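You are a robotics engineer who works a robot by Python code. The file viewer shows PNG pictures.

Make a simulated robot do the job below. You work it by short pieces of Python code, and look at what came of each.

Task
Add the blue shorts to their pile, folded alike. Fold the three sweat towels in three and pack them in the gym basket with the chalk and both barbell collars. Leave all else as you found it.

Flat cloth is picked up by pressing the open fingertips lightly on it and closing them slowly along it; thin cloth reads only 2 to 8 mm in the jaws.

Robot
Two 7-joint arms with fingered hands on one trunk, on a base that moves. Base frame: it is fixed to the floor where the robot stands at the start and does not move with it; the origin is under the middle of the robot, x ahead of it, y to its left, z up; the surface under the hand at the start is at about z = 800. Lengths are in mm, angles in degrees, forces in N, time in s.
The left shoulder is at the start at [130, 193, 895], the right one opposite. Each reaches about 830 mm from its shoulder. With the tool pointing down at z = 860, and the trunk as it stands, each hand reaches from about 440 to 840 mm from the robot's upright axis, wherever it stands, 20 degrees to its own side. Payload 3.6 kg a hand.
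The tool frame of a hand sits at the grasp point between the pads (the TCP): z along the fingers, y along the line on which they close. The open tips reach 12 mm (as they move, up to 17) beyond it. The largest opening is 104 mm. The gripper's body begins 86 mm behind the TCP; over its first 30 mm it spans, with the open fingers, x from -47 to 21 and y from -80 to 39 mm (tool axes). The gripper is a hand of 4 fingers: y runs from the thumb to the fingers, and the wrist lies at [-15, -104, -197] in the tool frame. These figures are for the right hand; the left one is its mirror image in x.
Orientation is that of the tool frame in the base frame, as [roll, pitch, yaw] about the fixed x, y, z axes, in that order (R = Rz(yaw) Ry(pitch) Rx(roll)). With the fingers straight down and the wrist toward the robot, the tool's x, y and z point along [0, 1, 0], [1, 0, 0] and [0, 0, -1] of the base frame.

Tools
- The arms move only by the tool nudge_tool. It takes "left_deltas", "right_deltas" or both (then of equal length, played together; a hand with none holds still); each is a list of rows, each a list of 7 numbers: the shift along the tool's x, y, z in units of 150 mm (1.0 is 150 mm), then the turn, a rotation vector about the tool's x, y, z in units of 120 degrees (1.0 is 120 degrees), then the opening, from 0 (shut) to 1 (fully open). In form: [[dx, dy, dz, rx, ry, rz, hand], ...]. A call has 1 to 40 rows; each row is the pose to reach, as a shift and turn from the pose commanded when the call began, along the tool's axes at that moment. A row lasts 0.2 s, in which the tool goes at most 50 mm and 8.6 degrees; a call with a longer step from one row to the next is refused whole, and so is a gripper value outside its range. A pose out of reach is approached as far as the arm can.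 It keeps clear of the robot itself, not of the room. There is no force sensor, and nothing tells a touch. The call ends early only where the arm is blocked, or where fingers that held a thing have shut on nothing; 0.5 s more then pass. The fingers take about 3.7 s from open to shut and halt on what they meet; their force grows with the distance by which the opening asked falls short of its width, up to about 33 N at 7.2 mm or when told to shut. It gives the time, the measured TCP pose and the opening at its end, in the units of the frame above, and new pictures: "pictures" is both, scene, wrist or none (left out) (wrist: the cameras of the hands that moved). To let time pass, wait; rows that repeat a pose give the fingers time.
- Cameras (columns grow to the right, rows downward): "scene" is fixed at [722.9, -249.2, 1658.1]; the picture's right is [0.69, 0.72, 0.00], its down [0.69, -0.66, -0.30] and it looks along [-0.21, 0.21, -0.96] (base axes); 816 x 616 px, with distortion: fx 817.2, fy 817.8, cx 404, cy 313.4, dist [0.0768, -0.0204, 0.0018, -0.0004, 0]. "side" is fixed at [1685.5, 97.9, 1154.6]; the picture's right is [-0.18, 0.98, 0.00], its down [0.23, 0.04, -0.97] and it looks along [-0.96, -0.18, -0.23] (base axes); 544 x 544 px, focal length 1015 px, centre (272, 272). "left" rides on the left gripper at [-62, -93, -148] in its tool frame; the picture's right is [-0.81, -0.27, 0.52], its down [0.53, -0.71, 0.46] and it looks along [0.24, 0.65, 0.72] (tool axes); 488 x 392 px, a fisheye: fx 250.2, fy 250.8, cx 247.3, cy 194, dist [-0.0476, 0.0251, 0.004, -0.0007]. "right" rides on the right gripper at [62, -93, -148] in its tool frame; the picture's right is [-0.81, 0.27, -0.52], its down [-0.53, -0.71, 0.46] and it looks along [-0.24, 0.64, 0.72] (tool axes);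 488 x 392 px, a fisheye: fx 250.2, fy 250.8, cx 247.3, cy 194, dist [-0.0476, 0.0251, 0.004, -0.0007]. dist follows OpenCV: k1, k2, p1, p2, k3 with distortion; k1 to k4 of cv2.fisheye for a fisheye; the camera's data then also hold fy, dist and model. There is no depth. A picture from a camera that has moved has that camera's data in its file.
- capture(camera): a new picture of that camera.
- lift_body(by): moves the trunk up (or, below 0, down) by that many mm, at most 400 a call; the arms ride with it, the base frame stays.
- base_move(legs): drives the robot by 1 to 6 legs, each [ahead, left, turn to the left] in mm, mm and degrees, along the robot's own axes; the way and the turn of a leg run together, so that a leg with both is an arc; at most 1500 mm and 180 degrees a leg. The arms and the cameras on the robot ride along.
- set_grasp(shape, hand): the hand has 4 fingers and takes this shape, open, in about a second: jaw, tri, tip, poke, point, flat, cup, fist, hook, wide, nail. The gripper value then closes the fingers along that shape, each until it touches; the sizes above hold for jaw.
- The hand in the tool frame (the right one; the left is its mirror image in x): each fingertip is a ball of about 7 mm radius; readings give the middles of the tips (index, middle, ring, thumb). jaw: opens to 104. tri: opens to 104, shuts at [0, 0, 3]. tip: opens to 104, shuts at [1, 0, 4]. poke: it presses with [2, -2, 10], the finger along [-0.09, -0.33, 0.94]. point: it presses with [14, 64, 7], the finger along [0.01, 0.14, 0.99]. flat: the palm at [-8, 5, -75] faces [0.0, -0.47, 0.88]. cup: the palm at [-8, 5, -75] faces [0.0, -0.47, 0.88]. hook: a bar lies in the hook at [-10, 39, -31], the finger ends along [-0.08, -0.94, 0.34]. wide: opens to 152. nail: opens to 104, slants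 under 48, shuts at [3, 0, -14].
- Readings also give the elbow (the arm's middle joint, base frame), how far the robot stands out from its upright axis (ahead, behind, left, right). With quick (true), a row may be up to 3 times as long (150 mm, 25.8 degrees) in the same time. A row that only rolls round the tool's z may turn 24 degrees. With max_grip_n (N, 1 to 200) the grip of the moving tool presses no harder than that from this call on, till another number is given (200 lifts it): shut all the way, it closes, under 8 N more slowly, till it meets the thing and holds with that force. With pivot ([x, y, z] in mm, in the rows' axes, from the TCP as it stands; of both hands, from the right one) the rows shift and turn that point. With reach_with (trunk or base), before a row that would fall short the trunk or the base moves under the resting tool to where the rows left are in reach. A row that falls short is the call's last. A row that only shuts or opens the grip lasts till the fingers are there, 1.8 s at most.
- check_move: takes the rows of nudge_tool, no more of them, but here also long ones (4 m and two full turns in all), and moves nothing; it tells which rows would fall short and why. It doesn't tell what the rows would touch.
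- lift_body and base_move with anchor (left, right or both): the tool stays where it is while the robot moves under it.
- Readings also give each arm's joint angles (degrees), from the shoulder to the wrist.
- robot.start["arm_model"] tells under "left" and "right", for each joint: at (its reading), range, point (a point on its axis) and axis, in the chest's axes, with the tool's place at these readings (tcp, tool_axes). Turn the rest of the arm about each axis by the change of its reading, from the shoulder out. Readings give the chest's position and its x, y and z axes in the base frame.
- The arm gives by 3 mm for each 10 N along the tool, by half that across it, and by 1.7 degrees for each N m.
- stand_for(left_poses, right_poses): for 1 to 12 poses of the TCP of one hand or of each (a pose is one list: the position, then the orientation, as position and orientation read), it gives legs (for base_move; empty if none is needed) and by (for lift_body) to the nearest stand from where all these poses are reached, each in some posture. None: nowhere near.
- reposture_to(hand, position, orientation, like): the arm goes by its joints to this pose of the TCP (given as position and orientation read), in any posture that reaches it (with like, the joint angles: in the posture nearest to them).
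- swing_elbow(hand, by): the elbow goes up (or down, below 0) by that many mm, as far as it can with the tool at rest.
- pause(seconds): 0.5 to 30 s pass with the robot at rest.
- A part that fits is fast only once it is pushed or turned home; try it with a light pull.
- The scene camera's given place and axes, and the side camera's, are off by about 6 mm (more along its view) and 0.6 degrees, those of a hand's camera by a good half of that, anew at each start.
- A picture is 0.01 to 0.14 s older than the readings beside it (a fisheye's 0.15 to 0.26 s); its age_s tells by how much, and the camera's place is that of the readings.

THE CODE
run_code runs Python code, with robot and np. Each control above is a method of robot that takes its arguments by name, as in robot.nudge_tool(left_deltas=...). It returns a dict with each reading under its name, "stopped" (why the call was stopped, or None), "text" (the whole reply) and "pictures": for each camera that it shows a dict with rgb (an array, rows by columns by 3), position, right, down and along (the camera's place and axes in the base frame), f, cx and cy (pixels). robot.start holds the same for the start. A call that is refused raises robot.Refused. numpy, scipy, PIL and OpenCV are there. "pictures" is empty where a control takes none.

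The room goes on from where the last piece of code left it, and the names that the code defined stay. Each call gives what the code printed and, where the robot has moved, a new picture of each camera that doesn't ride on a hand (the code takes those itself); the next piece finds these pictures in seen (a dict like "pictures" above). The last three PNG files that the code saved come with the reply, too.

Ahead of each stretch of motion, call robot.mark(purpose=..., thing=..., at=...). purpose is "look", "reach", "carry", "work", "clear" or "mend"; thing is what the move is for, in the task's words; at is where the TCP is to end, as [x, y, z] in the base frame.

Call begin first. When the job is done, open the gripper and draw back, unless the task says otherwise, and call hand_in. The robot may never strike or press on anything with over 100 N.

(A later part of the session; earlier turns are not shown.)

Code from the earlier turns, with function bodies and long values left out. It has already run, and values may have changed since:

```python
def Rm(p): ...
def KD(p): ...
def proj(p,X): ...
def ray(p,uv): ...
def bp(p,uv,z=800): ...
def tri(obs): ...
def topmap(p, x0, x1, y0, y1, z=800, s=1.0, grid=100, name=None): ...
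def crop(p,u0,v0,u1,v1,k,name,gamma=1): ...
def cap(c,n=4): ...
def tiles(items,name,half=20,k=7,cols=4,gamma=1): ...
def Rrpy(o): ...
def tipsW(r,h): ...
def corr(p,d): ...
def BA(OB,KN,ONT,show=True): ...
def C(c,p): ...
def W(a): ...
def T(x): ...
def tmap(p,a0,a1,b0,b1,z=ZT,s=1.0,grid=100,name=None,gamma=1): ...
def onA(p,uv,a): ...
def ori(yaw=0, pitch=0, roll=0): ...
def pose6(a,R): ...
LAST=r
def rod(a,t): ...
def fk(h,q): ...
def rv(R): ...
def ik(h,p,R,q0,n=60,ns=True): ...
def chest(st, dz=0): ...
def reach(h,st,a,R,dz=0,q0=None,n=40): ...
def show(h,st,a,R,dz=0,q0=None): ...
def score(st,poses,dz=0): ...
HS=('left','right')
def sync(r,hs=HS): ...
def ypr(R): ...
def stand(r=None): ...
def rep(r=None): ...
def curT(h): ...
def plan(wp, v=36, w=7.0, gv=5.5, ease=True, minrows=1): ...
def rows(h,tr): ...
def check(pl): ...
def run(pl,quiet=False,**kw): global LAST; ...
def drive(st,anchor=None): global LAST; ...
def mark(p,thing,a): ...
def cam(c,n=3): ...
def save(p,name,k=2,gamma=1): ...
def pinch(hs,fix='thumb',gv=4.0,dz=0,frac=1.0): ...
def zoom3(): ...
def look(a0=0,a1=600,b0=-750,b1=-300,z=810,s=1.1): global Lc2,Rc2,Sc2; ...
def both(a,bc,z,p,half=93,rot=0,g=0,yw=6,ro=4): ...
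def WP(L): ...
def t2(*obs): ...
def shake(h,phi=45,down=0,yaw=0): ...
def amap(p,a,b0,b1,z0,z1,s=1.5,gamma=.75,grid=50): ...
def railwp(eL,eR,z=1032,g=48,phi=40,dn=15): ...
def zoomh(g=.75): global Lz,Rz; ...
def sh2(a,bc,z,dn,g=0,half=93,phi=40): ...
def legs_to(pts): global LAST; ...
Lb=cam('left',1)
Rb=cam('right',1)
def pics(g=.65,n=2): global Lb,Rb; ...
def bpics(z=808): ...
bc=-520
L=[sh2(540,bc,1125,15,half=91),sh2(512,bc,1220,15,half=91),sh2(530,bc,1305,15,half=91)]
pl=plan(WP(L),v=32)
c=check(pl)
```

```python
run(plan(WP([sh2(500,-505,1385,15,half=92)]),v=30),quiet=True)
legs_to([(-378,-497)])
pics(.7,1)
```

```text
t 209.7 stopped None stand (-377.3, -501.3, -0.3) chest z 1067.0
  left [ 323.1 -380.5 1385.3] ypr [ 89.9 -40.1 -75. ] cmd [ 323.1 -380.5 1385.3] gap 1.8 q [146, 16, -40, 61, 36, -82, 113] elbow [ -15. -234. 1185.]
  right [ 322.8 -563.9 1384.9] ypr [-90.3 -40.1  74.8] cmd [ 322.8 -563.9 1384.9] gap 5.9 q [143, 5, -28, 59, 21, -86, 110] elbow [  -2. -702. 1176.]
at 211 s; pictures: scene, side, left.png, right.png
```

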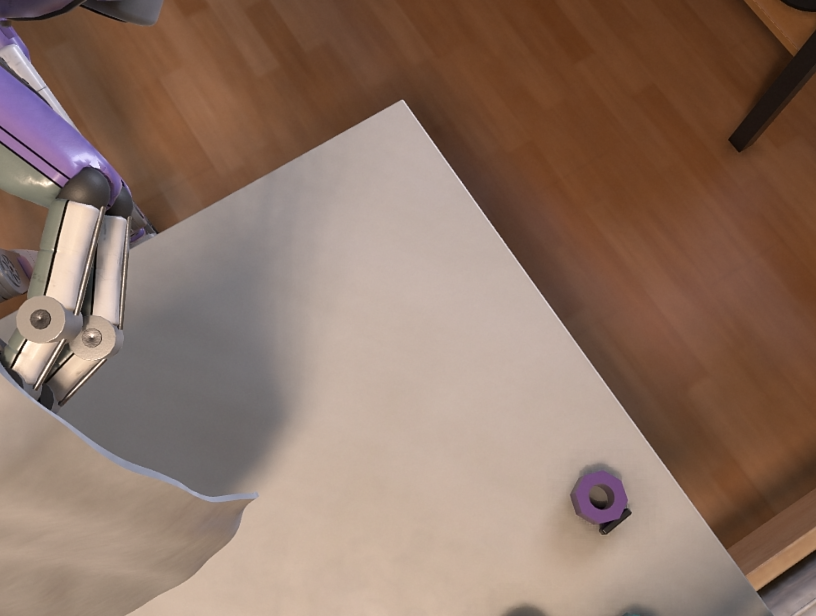

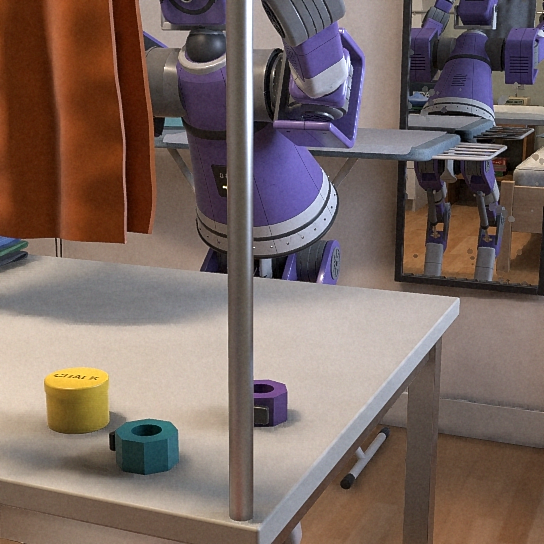

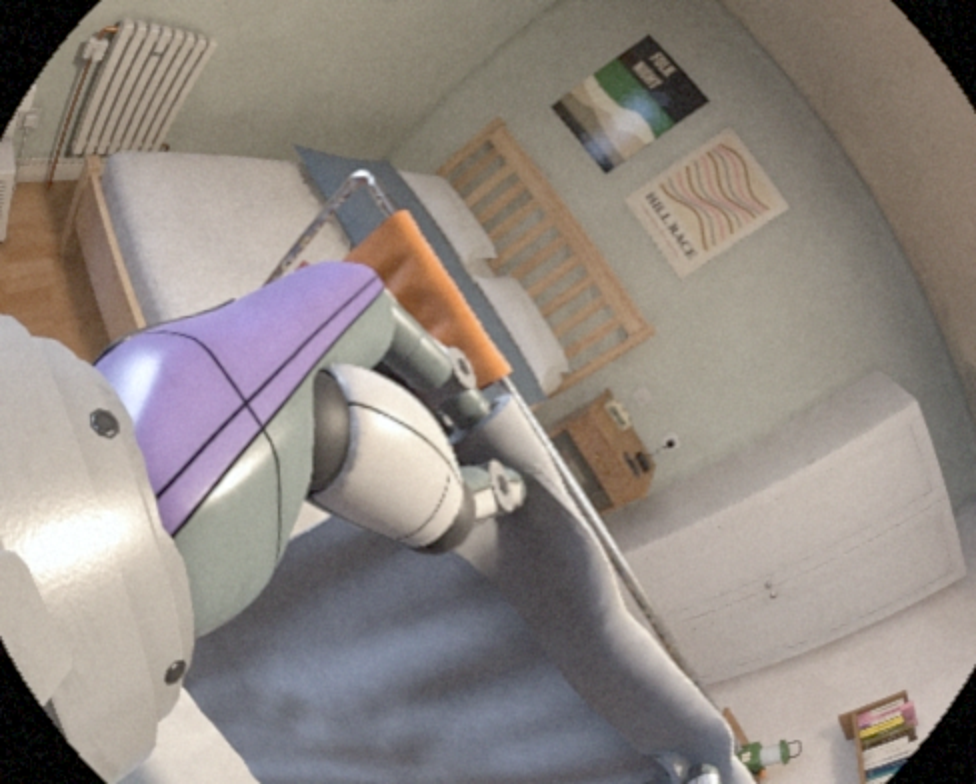

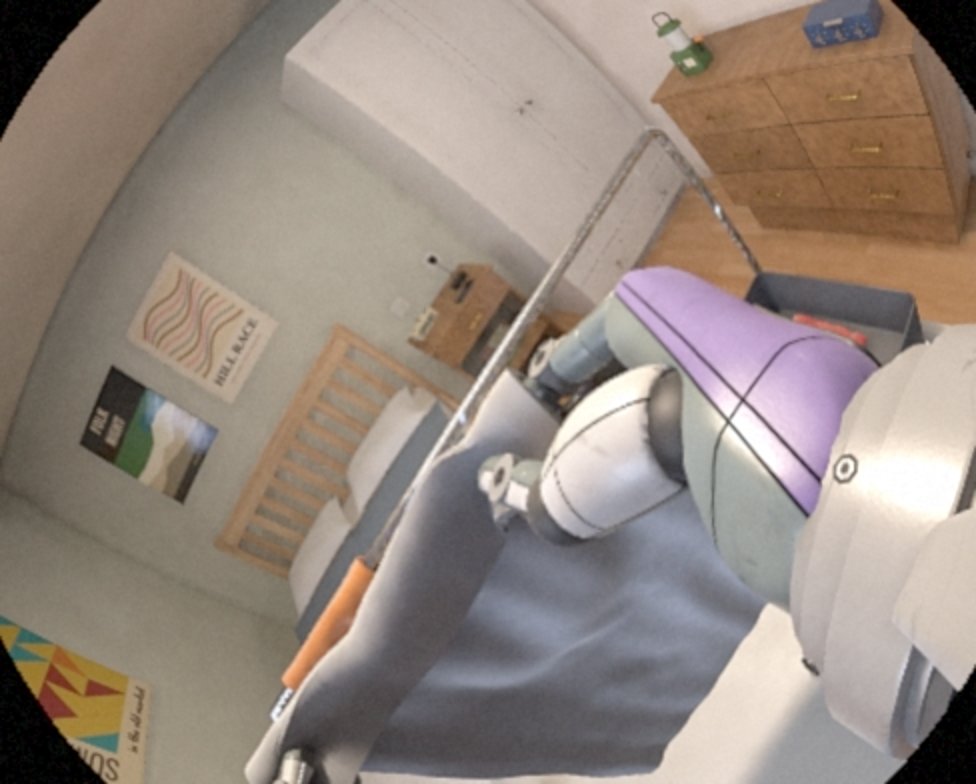

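```python
r=robot.swing_elbow(hand='right',by=38); LAST=r; rep(r)
bc=-470
L=[sh2(415,bc,1325,15,half=92),sh2(452,bc,1248,16,half=92),sh2(420,bc,1195,22,half=92),sh2(275,bc,1045,40,half=92),sh2(128,bc,895,58,half=92)]
pl=plan(WP(L),v=[34,26,24,30,30]); c=check(pl)
if 'every row' in c['text']:
    run(pl); pics(.7,1)
```

```text
t 216.7 stopped None stand (-377.6, -501.2, -0.3) chest z 1066.6
  left [ 323.3 -380.4 1385.1] ypr [ 89.9 -40.1 -75. ] cmd [ 323.1 -380.5 1385.3] gap 1.8 q [146, 16, -40, 61, 36, -82, 113] elbow [ -15. -234. 1185.]
  right [ 322.7 -563.8 1385. ] ypr [-90.3 -40.1  74.8] cmd [ 322.8 -563.9 1384.9] gap 5.9 q [152, 15, -53, 59, 43, -79, 122] elbow [ -23. -746. 1208.]
rows 25 every row is in reach
left fingertips at the last pose, as now bent (base frame): [[408.0, -288.0, 891.0], [392.0, -286.0, 884.0], [375.0, -284.0, 877.0], [397.0, -293.0, 896.0]]
right fingertips at the last pose, as now bent (base frame): [[367.0, -481.0, 888.0], [350.0, -473.0, 884.0], [336.0, -470.0, 878.0], [360.0, -472.0, 897.0]]
t 222.8 stopped None stand (-377.6, -501.2, -0.3) chest z 1067.2
  left [ 127.3 -378.4  894.7] ypr [ 90.2 -40.1 -32. ] cmd [ 128. -378.  895.] gap 1.3 q [85, 43, -40, 133, 50, -108, 150] elbow [ -92. -104.  918.]
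  right [ 127.7 -562.8  894.9] ypr [-90.3 -40.1  32.1] cmd [ 128. -562.  895.] gap 5.6 q [103, 42, -62, 131, 53, -102, 165] elbow [ -54. -876.  973.]
at 223 s; pictures: scene, side, left.png, right.png
```

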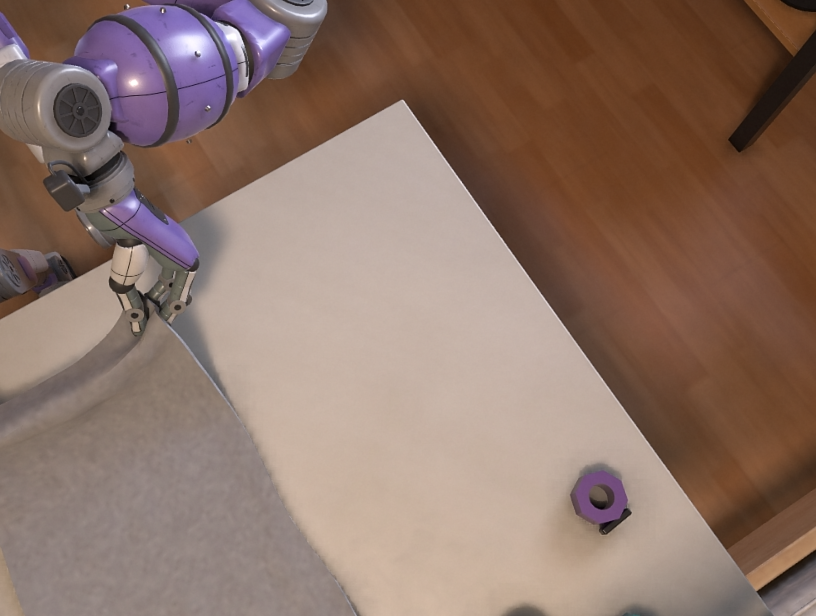

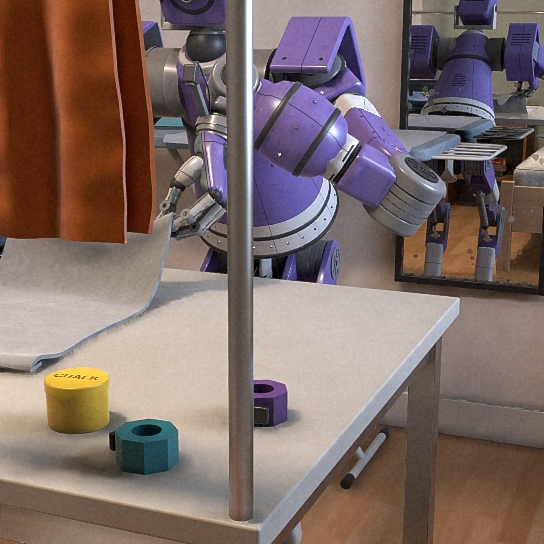

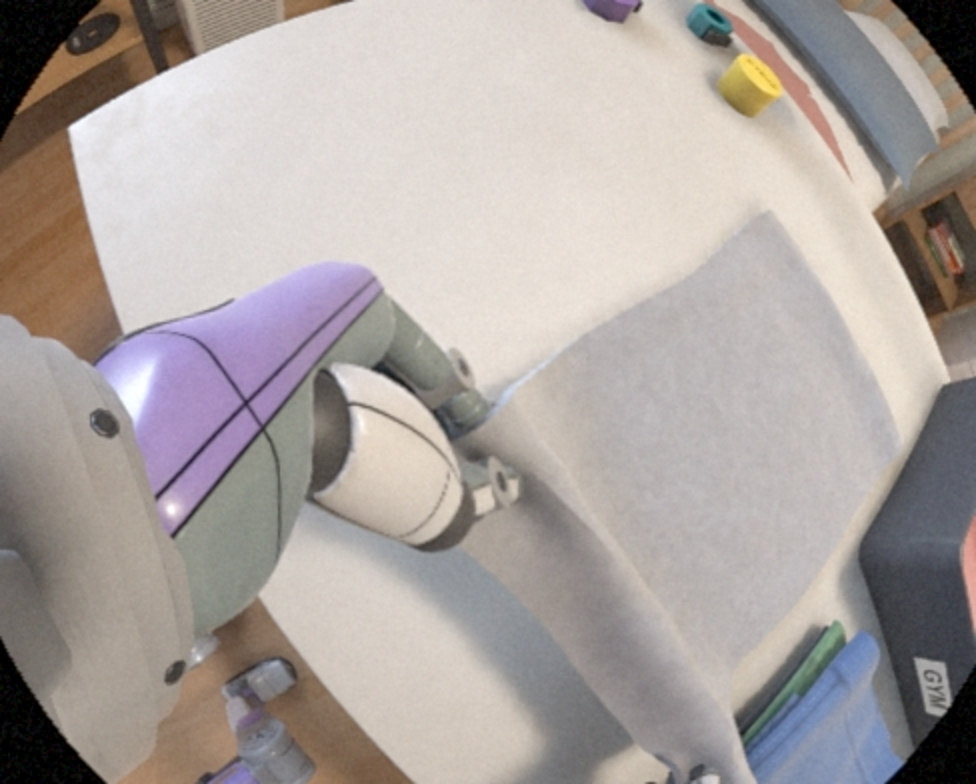

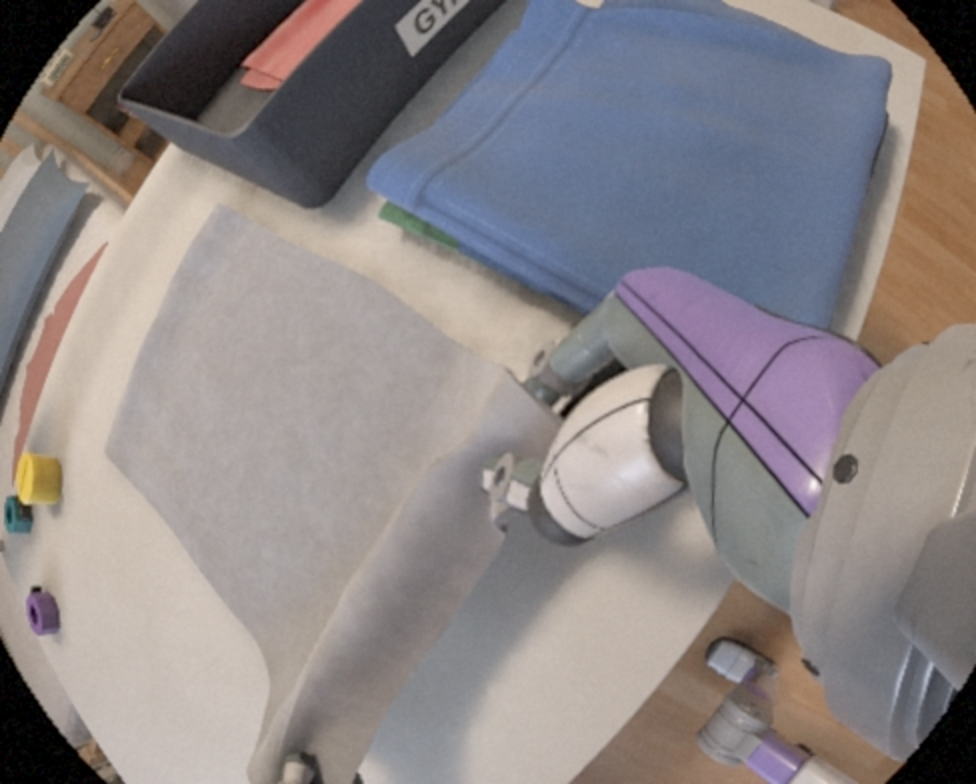

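```python
legs_to([(-462,-500)])
a0=curT('left')[0]; bc=(curT('left')[1]+curT('right')[1])/2
L=[sh2(a0-14,bc,856,68,half=93),sh2(a0-16,bc,860,68,g=30,half=102),sh2(a0-14,bc,875,68,g=48,half=135),sh2(a0+20,bc,930,66,g=64,half=145)]
pl=plan(WP(L),v=[18,20,20,30]); c=check(pl)
if 'every row' in c['text']:
    run(pl); look(-50,550,-680,-250,z=803)
```

```text
t 224.3 stopped None stand (-464.2, -497.5, 0.0) chest z 1067.2
  left [  42.9 -377.9  895.5] ypr [ 90.2 -40.  -32. ] cmd [  42.9 -377.9  895.5] gap 1.3 q [85, 43, -40, 133, 50, -108, 150] elbow [-176. -104.  918.]
  right [  43.3 -562.1  895.5] ypr [-90.3 -40.1  32.1] cmd [  43.3 -562.1  895.5] gap 5.6 q [103, 42, -62, 131, 53, -102, 165] elbow [-138. -876.  973.]
rows 16 every row is in reach
left fingertips at the last pose, as now bent (base frame): [[355.0, -222.0, 924.0], [338.0, -221.0, 919.0], [320.0, -219.0, 916.0], [346.0, -225.0, 930.0]]
right fingertips at the last pose, as now bent (base frame): [[292.0, -519.0, 921.0], [275.0, -512.0, 919.0], [260.0, -508.0, 916.0], [286.0, -511.0, 931.0]]
t 228.0 stopped None stand (-464.7, -497.5, 0.0) chest z 1066.7
  left [  63.4 -324.8  929.6] ypr [ 90.1 -40.2 -23.9] cmd [  62.9 -325.   930. ] gap 64.3 q [99, 52, -43, 122, 69, -104, 144] elbow [-181.  -69.  982.]
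  right [  63.1 -614.8  929.6] ypr [-89.7 -40.2  24. ] cmd [  62.9 -615.   930. ] gap 64.0 q [107, 47, -54, 122, 69, -103, 153] elbow [-151. -900. 1000.]
at 228 s; pictures: scene, side, left.png, right.png, a.png
```

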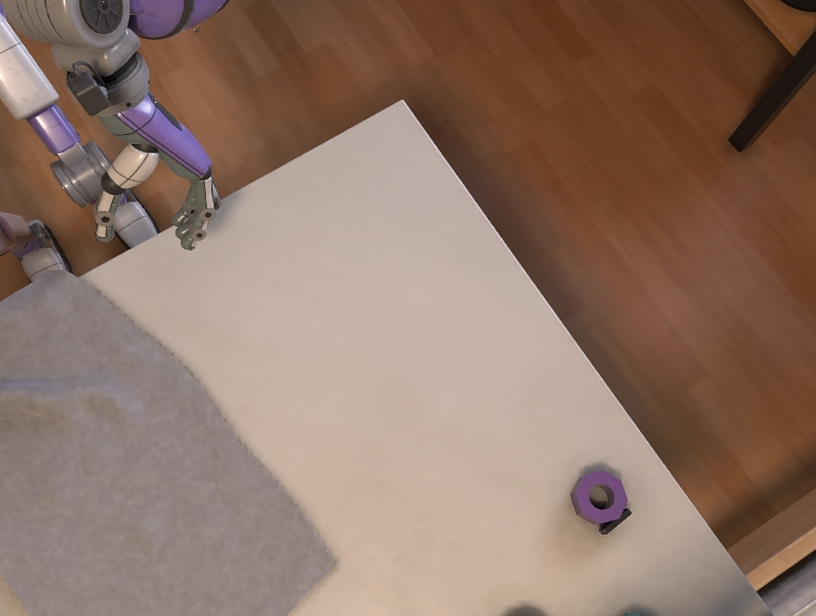

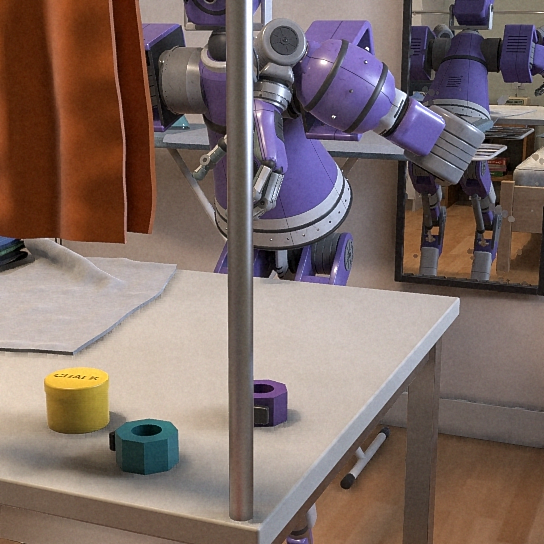

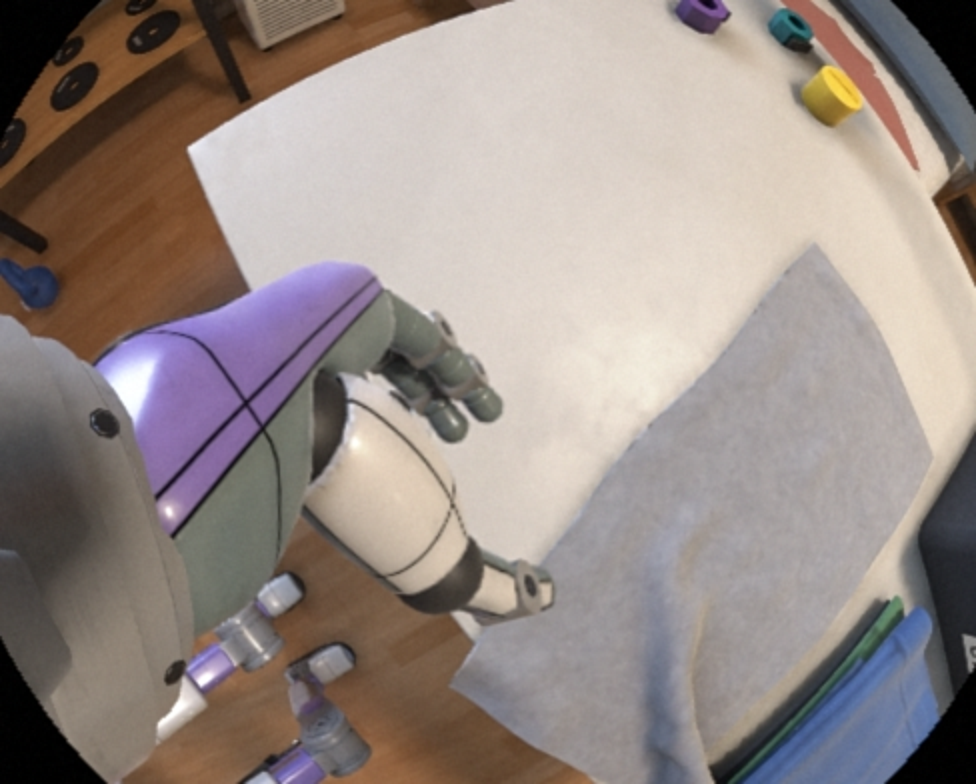

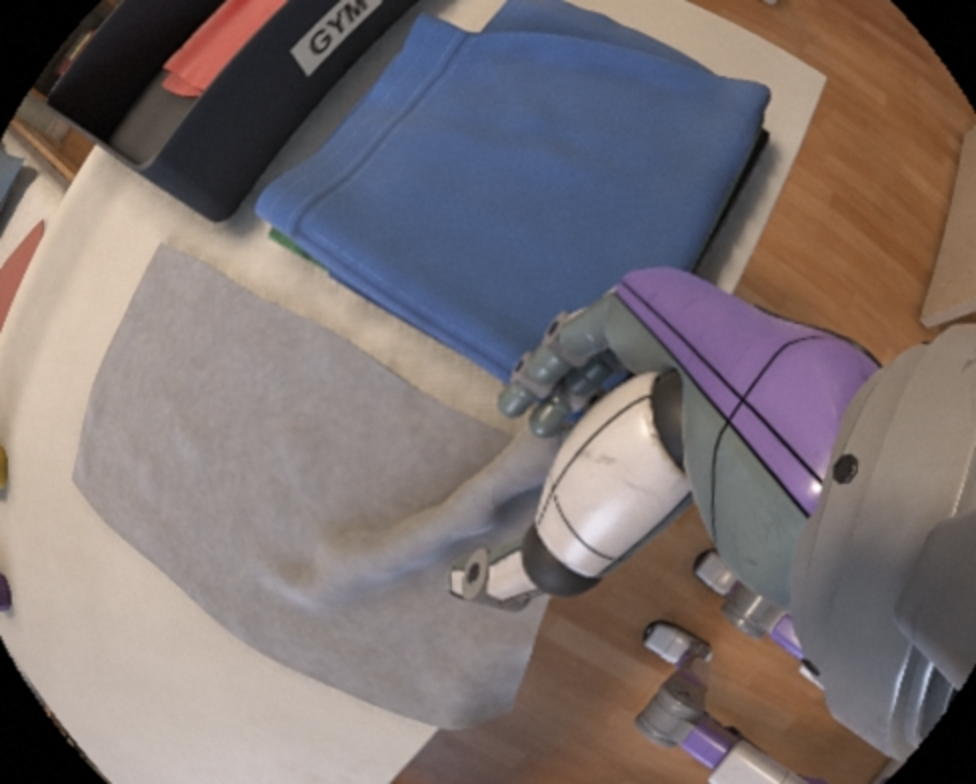

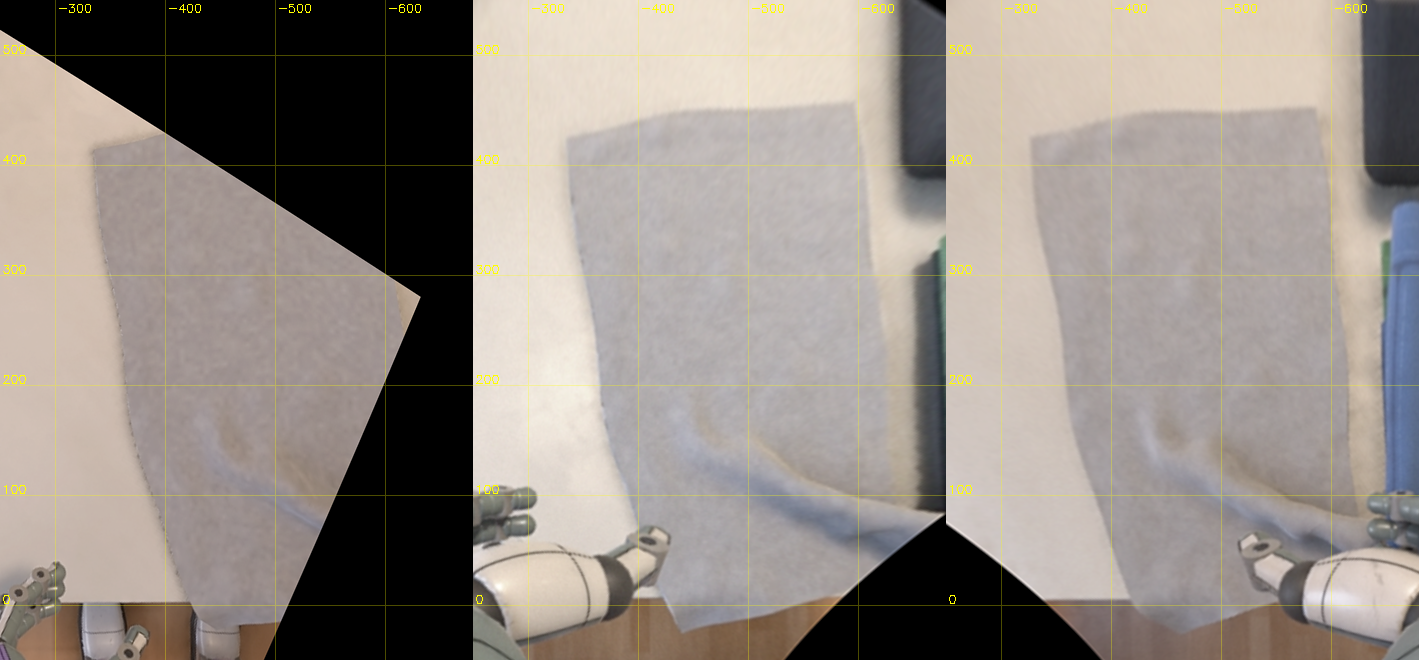

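```python
mark('reach','grey-blue sweat towel',[135,-579,811])
L=[both(112,-488,912,8,half=108,g=64,yw=22,ro=10,rot=4),both(126,-500,865,1.2,half=84,g=64,rot=7)]
pl=plan(WP(L),v=[36,30],w=7.5); c=check(pl)
if 'every row' in c['text']:
    run(pl); look(-50,550,-700,-270,z=803)
```

```text
rows 19 every row is in reach
left fingertips at the last pose, as now bent (base frame): [[413.0, -339.0, 862.0], [417.0, -323.0, 861.0], [421.0, -306.0, 863.0], [337.0, -319.0, 861.0]]
right fingertips at the last pose, as now bent (base frame): [[401.0, -486.0, 862.0], [401.0, -503.0, 861.0], [403.0, -520.0, 863.0], [323.0, -494.0, 861.0]]
t 232.2 stopped None stand (-464.7, -497.5, 0.0) chest z 1066.8
  left [ 115.5 -416.8  864.3] ypr [ 1.2  1.3 -3.9] cmd [ 115.8 -416.6  865. ] gap 64.5 q [104, 35, -64, 110, 44, -90, 66] elbow [-118. -144.  972.]
  right [ 136.1 -583.3  864.6] ypr [13.2  1.   3.9] cmd [ 136.2 -583.4  865. ] gap 64.2 q [110, 40, -70, 104, 55, -74, 50] elbow [-125. -867.  999.]
at 232 s; pictures: scene, side, left.png, right.png, a.png
```

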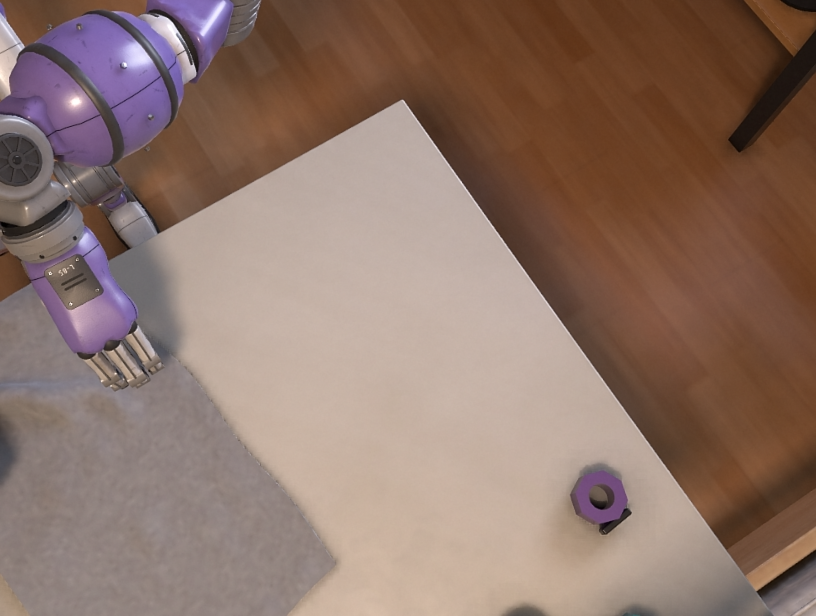

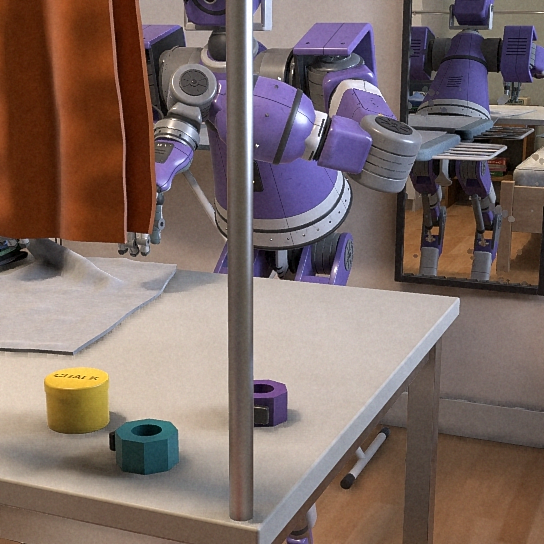

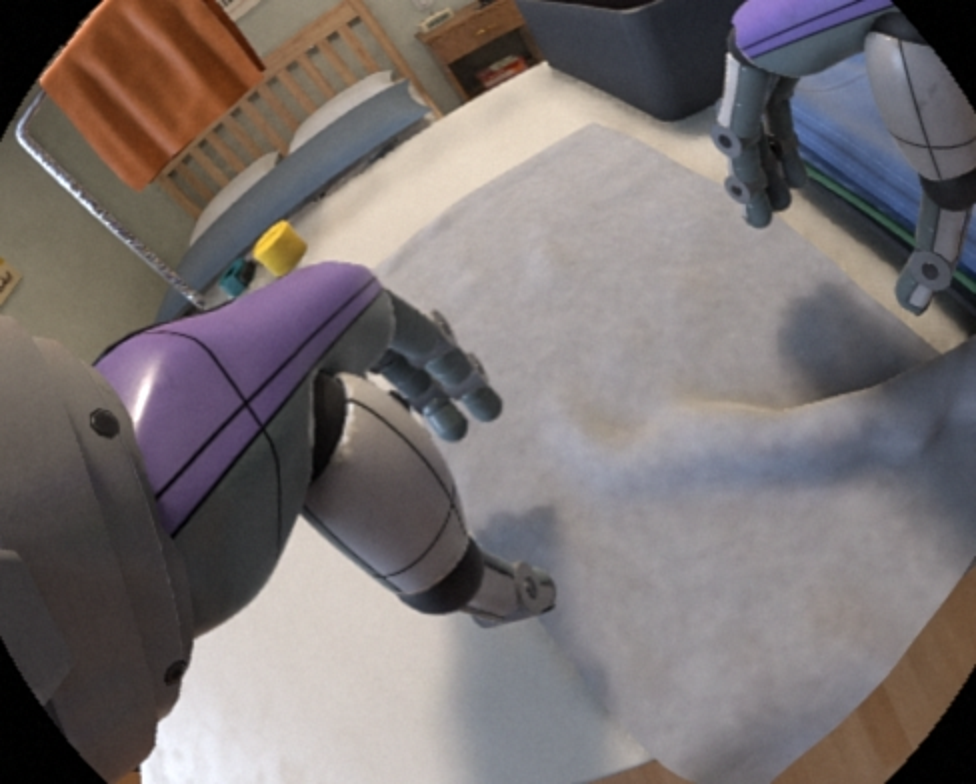

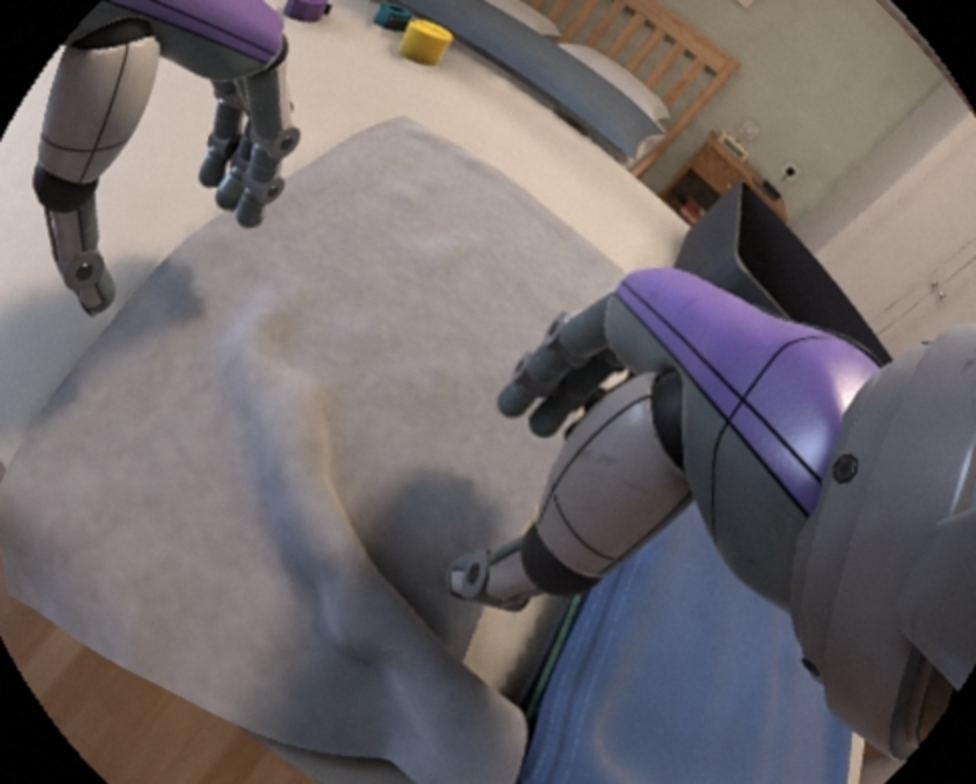

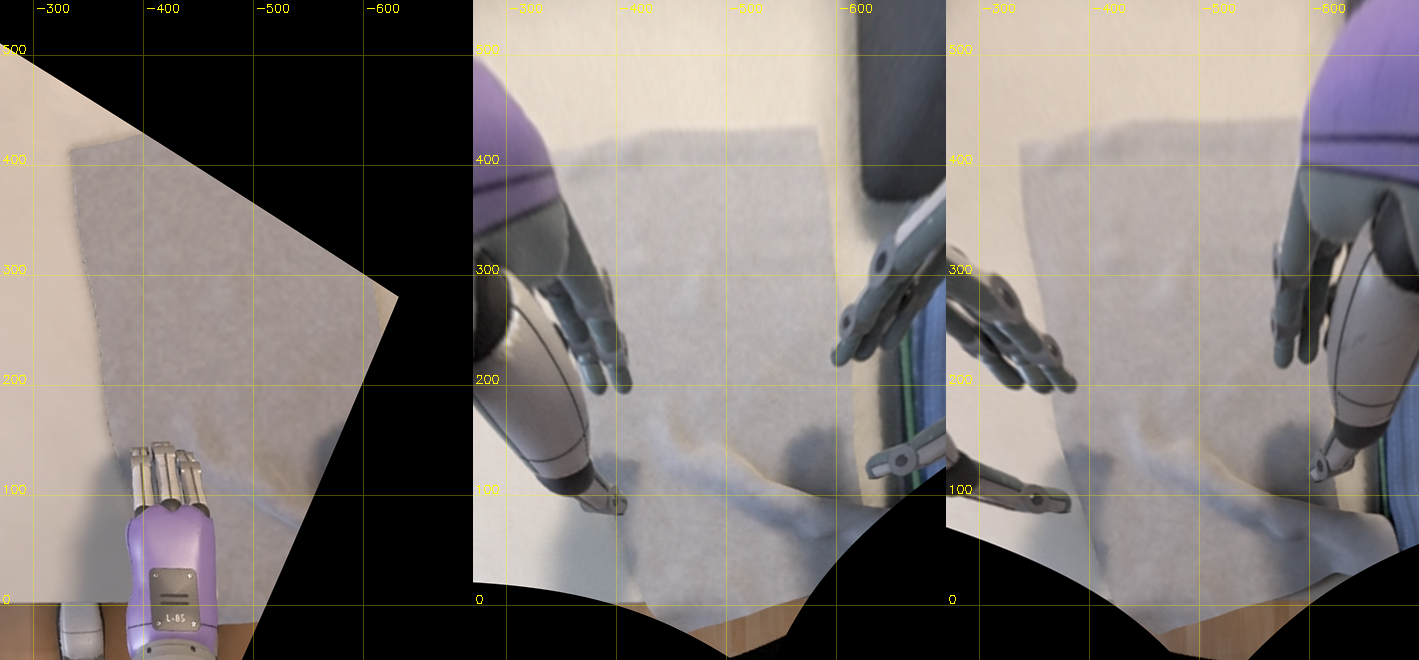

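```python
RLg=ori(6,1.2,-4);RRg=ori(12,1.2,4)
wp={'left':[([118,-423,835],RLg,64),([117,-424,818],RLg,64),([117,-424,810.5],RLg,64)],
    'right':[([146,-580,832],RRg,64),([137,-581,818],RRg,64),([133,-582,810.5],RRg,64)]}
pl=plan(wp,v=[18,12,10]); c=check(pl)
if 'every row' in c['text']:
    run(pl)
    mark('work','grey-blue sweat towel',[133,-582,811])
    pinch(HS,fix=None)
    look(-50,550,-700,-270,z=803)
```

```text
rows 6 every row is in reach
left fingertips at the last pose, as now bent (base frame): [[414.0, -344.0, 807.0], [416.0, -327.0, 806.0], [419.0, -310.0, 808.0], [336.0, -329.0, 806.0]]
right fingertips at the last pose, as now bent (base frame): [[398.0, -485.0, 807.0], [398.0, -502.0, 806.0], [399.0, -519.0, 809.0], [320.0, -491.0, 806.0]]
t 233.8 stopped None stand (-464.6, -497.5, 0.0) chest z 1067.6
  left [ 117.1 -424.3  814.7] ypr [ 5.8  1.3 -4. ] cmd [ 117.  -424.   810.5] gap 64.3 q [100, 33, -68, 108, 37, -88, 72] elbow [-121. -154.  949.]
  right [ 134.  -581.5  814.6] ypr [12.4  1.4  4. ] cmd [ 133.  -582.   810.5] gap 64.0 q [105, 40, -73, 104, 49, -70, 53] elbow [-131. -868.  977.]
t 240.9 stopped None stand (-464.7, -497.5, 0.0) chest z 1067.5
  left [ 117.1 -424.5  813.5] ypr [ 5.8  1.5 -4.1] cmd [ 117.  -424.   810.5] gap 6.2 q [100, 33, -68, 108, 36, -88, 72] elbow [-122. -153.  949.]
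  right [ 133.3 -580.7  814.4] ypr [12.5  1.6  4. ] cmd [ 133.  -582.   810.5] gap 7.8 q [105, 40, -73, 104, 49, -69, 53] elbow [-132. -869.  977.]
at 241 s; pictures: scene, side, left.png, right.png, a.png
```

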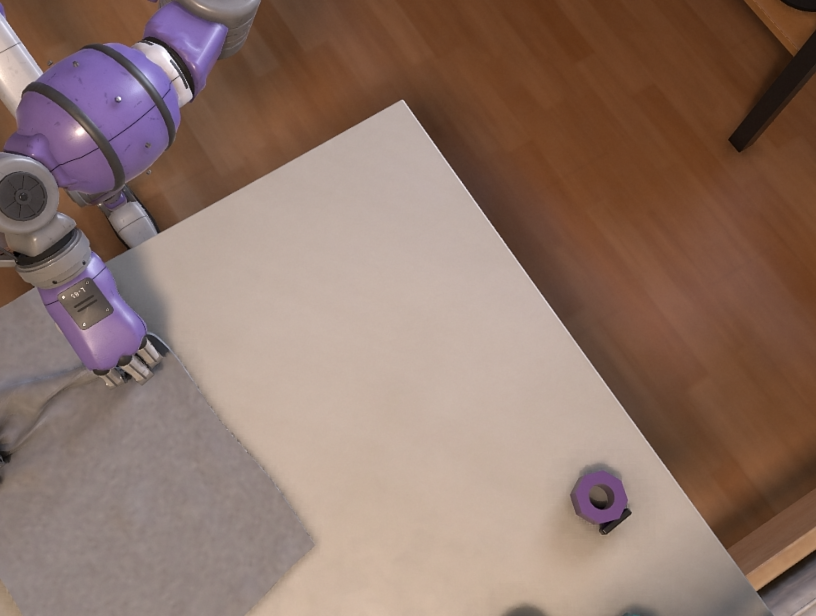

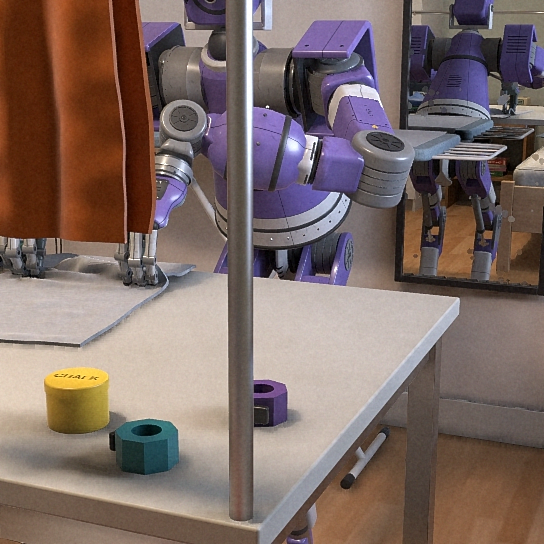

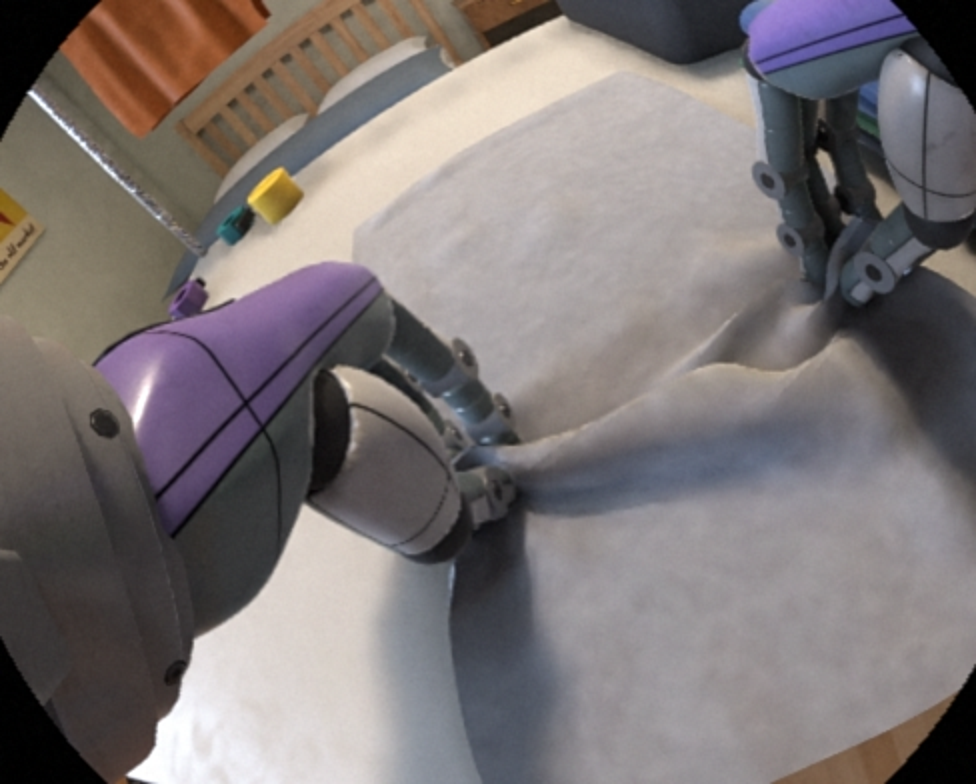

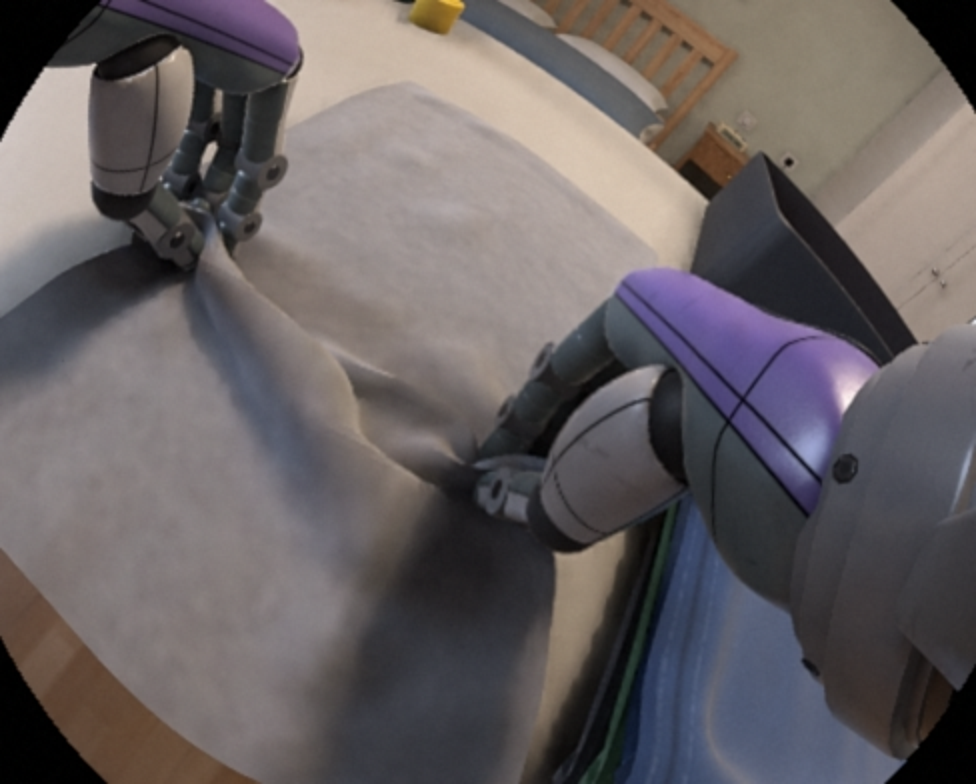

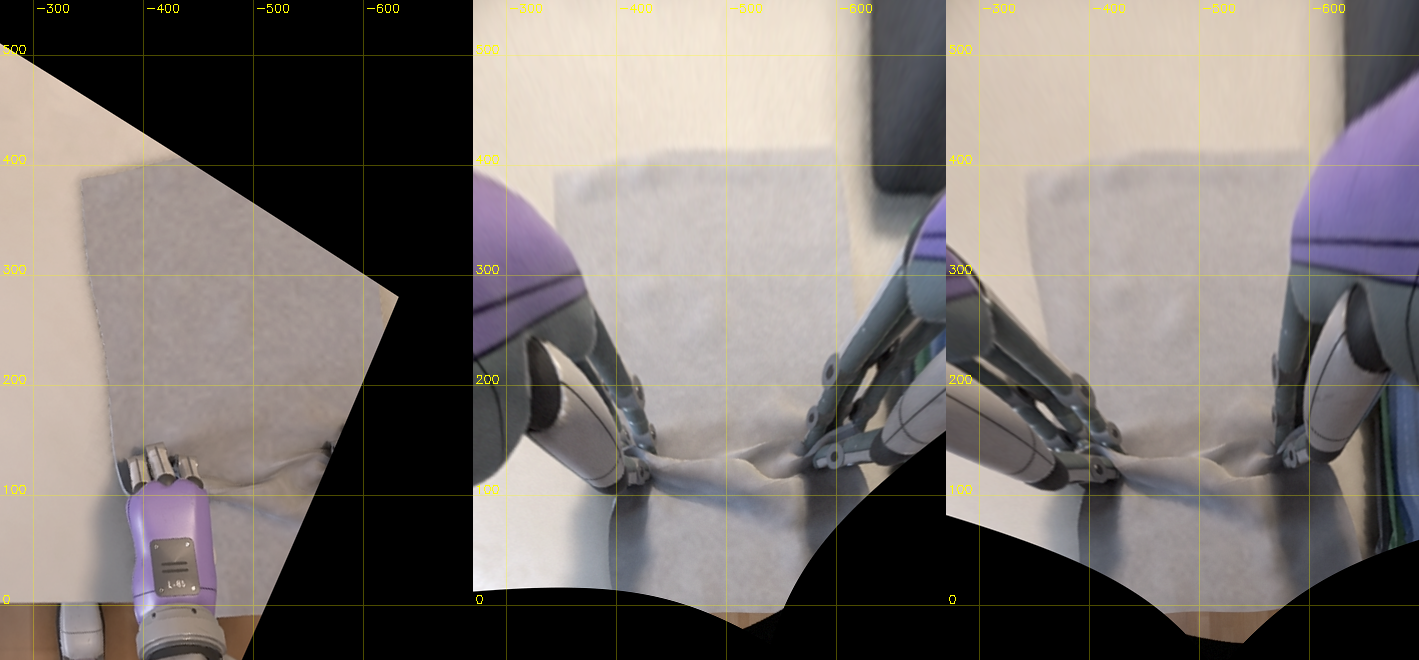

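```python
mark('carry','grey-blue sweat towel',[490,-942,845])
L=[both(132,-500,900,4,half=81,rot=5,yw=4),both(152,-497,1050,10,half=83,rot=1,yw=4),both(175,-497,1235,18,half=83,yw=4)]
pl=plan(WP(L),v=[24,34,34]); c=check(pl)
if 'every row' in c['text']:
    run(pl); pics(.8,2); pics(.8,1)
```

```text
rows 16 every row is in reach
left fingertips at the last pose, as now bent (base frame): [[444.0, -346.0, 1235.0], [449.0, -326.0, 1234.0], [448.0, -311.0, 1235.0], [435.0, -334.0, 1235.0]]
right fingertips at the last pose, as now bent (base frame): [[413.0, -494.0, 1236.0], [412.0, -510.0, 1235.0], [403.0, -525.0, 1235.0], [397.0, -496.0, 1232.0]]
t 244.6 stopped None stand (-464.7, -497.5, 0.0) chest z 1067.7
  left [ 175.1 -414.6 1234.7] ypr [-4.2 17.8 -4. ] cmd [ 175. -414. 1235.] gap 2.2 q [145, 20, -52, 72, 55, -96, 39] elbow [ -97. -221. 1174.]
  right [ 175.3 -579.8 1234.8] ypr [ 4.2 17.9  4.1] cmd [ 175. -580. 1235.] gap 5.1 q [148, 22, -58, 72, 61, -92, 41] elbow [-106. -783. 1186.]
at 246 s; pictures: scene, side, left.png, right.png
```

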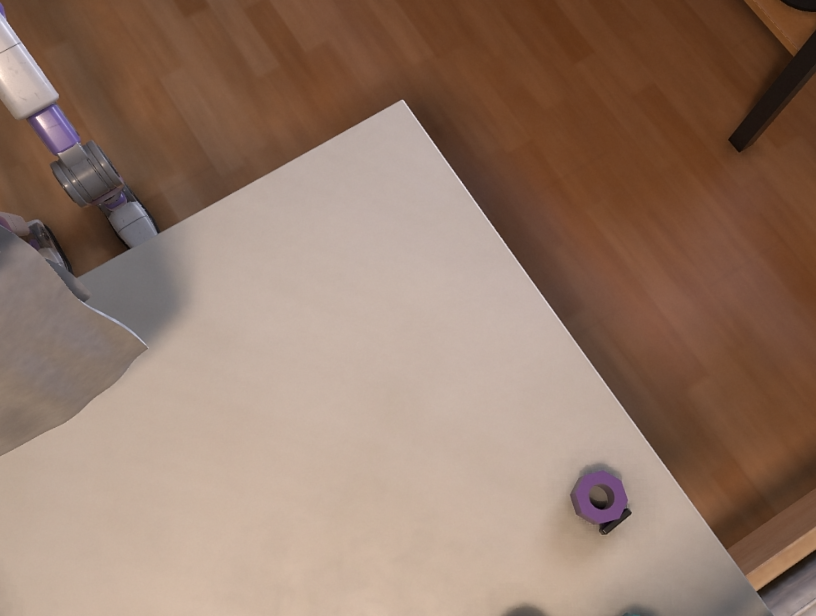

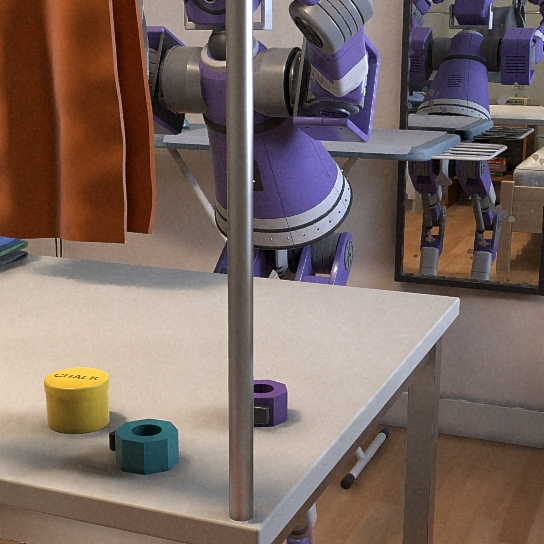

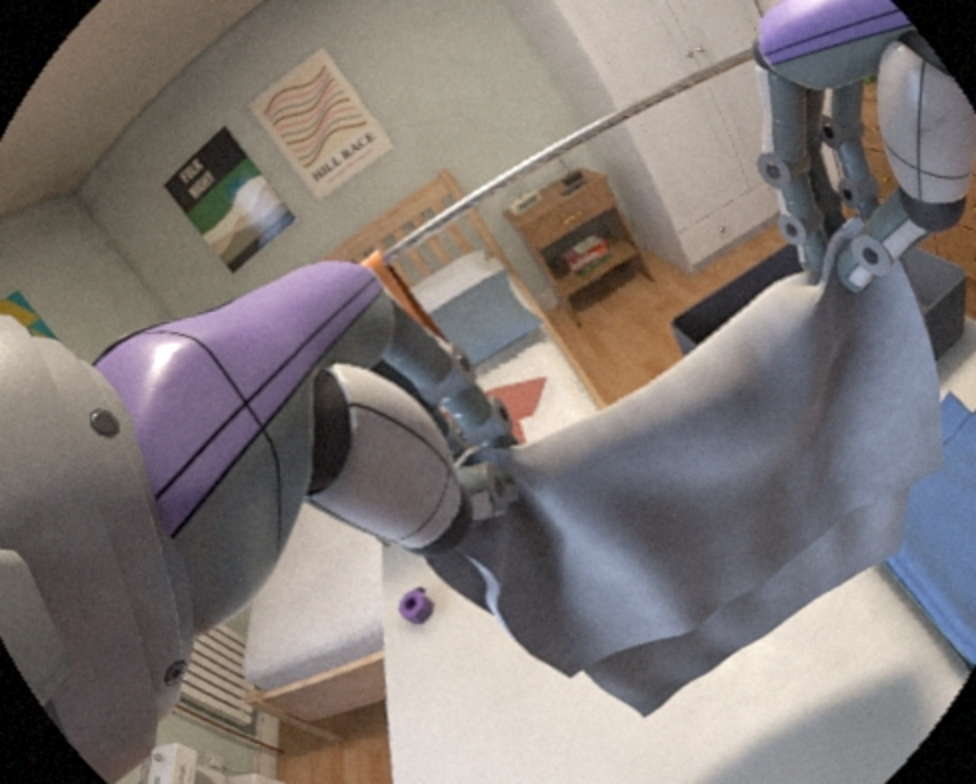

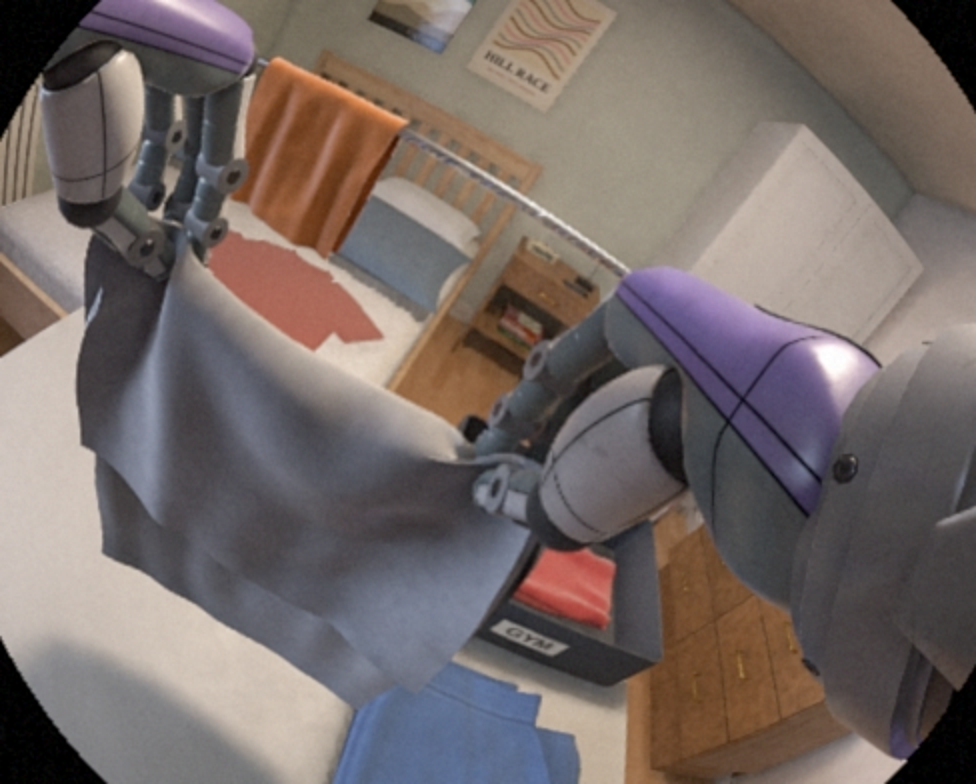

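```python
print('T3 L',t2((Lb,(571,676)),(Rb,(82,445))),'T3 R',t2((Lb,(941,465)),(Rb,(415,693))))
print('T1 L',t2((Lb,(646,716)),(Rb,(103,552))),'T1 R',t2((Lb,(898,550)),(Rb,(357,708))))
drive((-200,-828,0))
pics(.8,2); pics(.8,1)
```

```text
T3 L ([162.8, -375.9, 1088.1], [0.4, 0.4]) T3 R ([140.6, -615.8, 1098.1], [0.0, 0.0])
T1 L ([161.4, -380.9, 953.1], [0.9, 0.9]) T1 R ([165.3, -620.8, 952.0], [0.2, 0.2])
t 249.8 stopped None stand (-201.3, -819.6, -0.1) chest z 1067.7
  left [ 441.8 -738.8 1234.3] ypr [-4.1 17.9 -4. ] cmd [ 441.8 -738.8 1234.3] gap 2.2 q [144, 20, -52, 72, 55, -96, 39] elbow [ 168. -545. 1174.]
  right [ 442.  -904.4 1234.3] ypr [ 4.3 17.9  4.2] cmd [ 442.  -904.4 1234.3] gap 5.1 q [148, 22, -58, 72, 61, -92, 41] elbow [  160. -1108.  1186.]
at 252 s; pictures: scene, side, left.png, right.png
```

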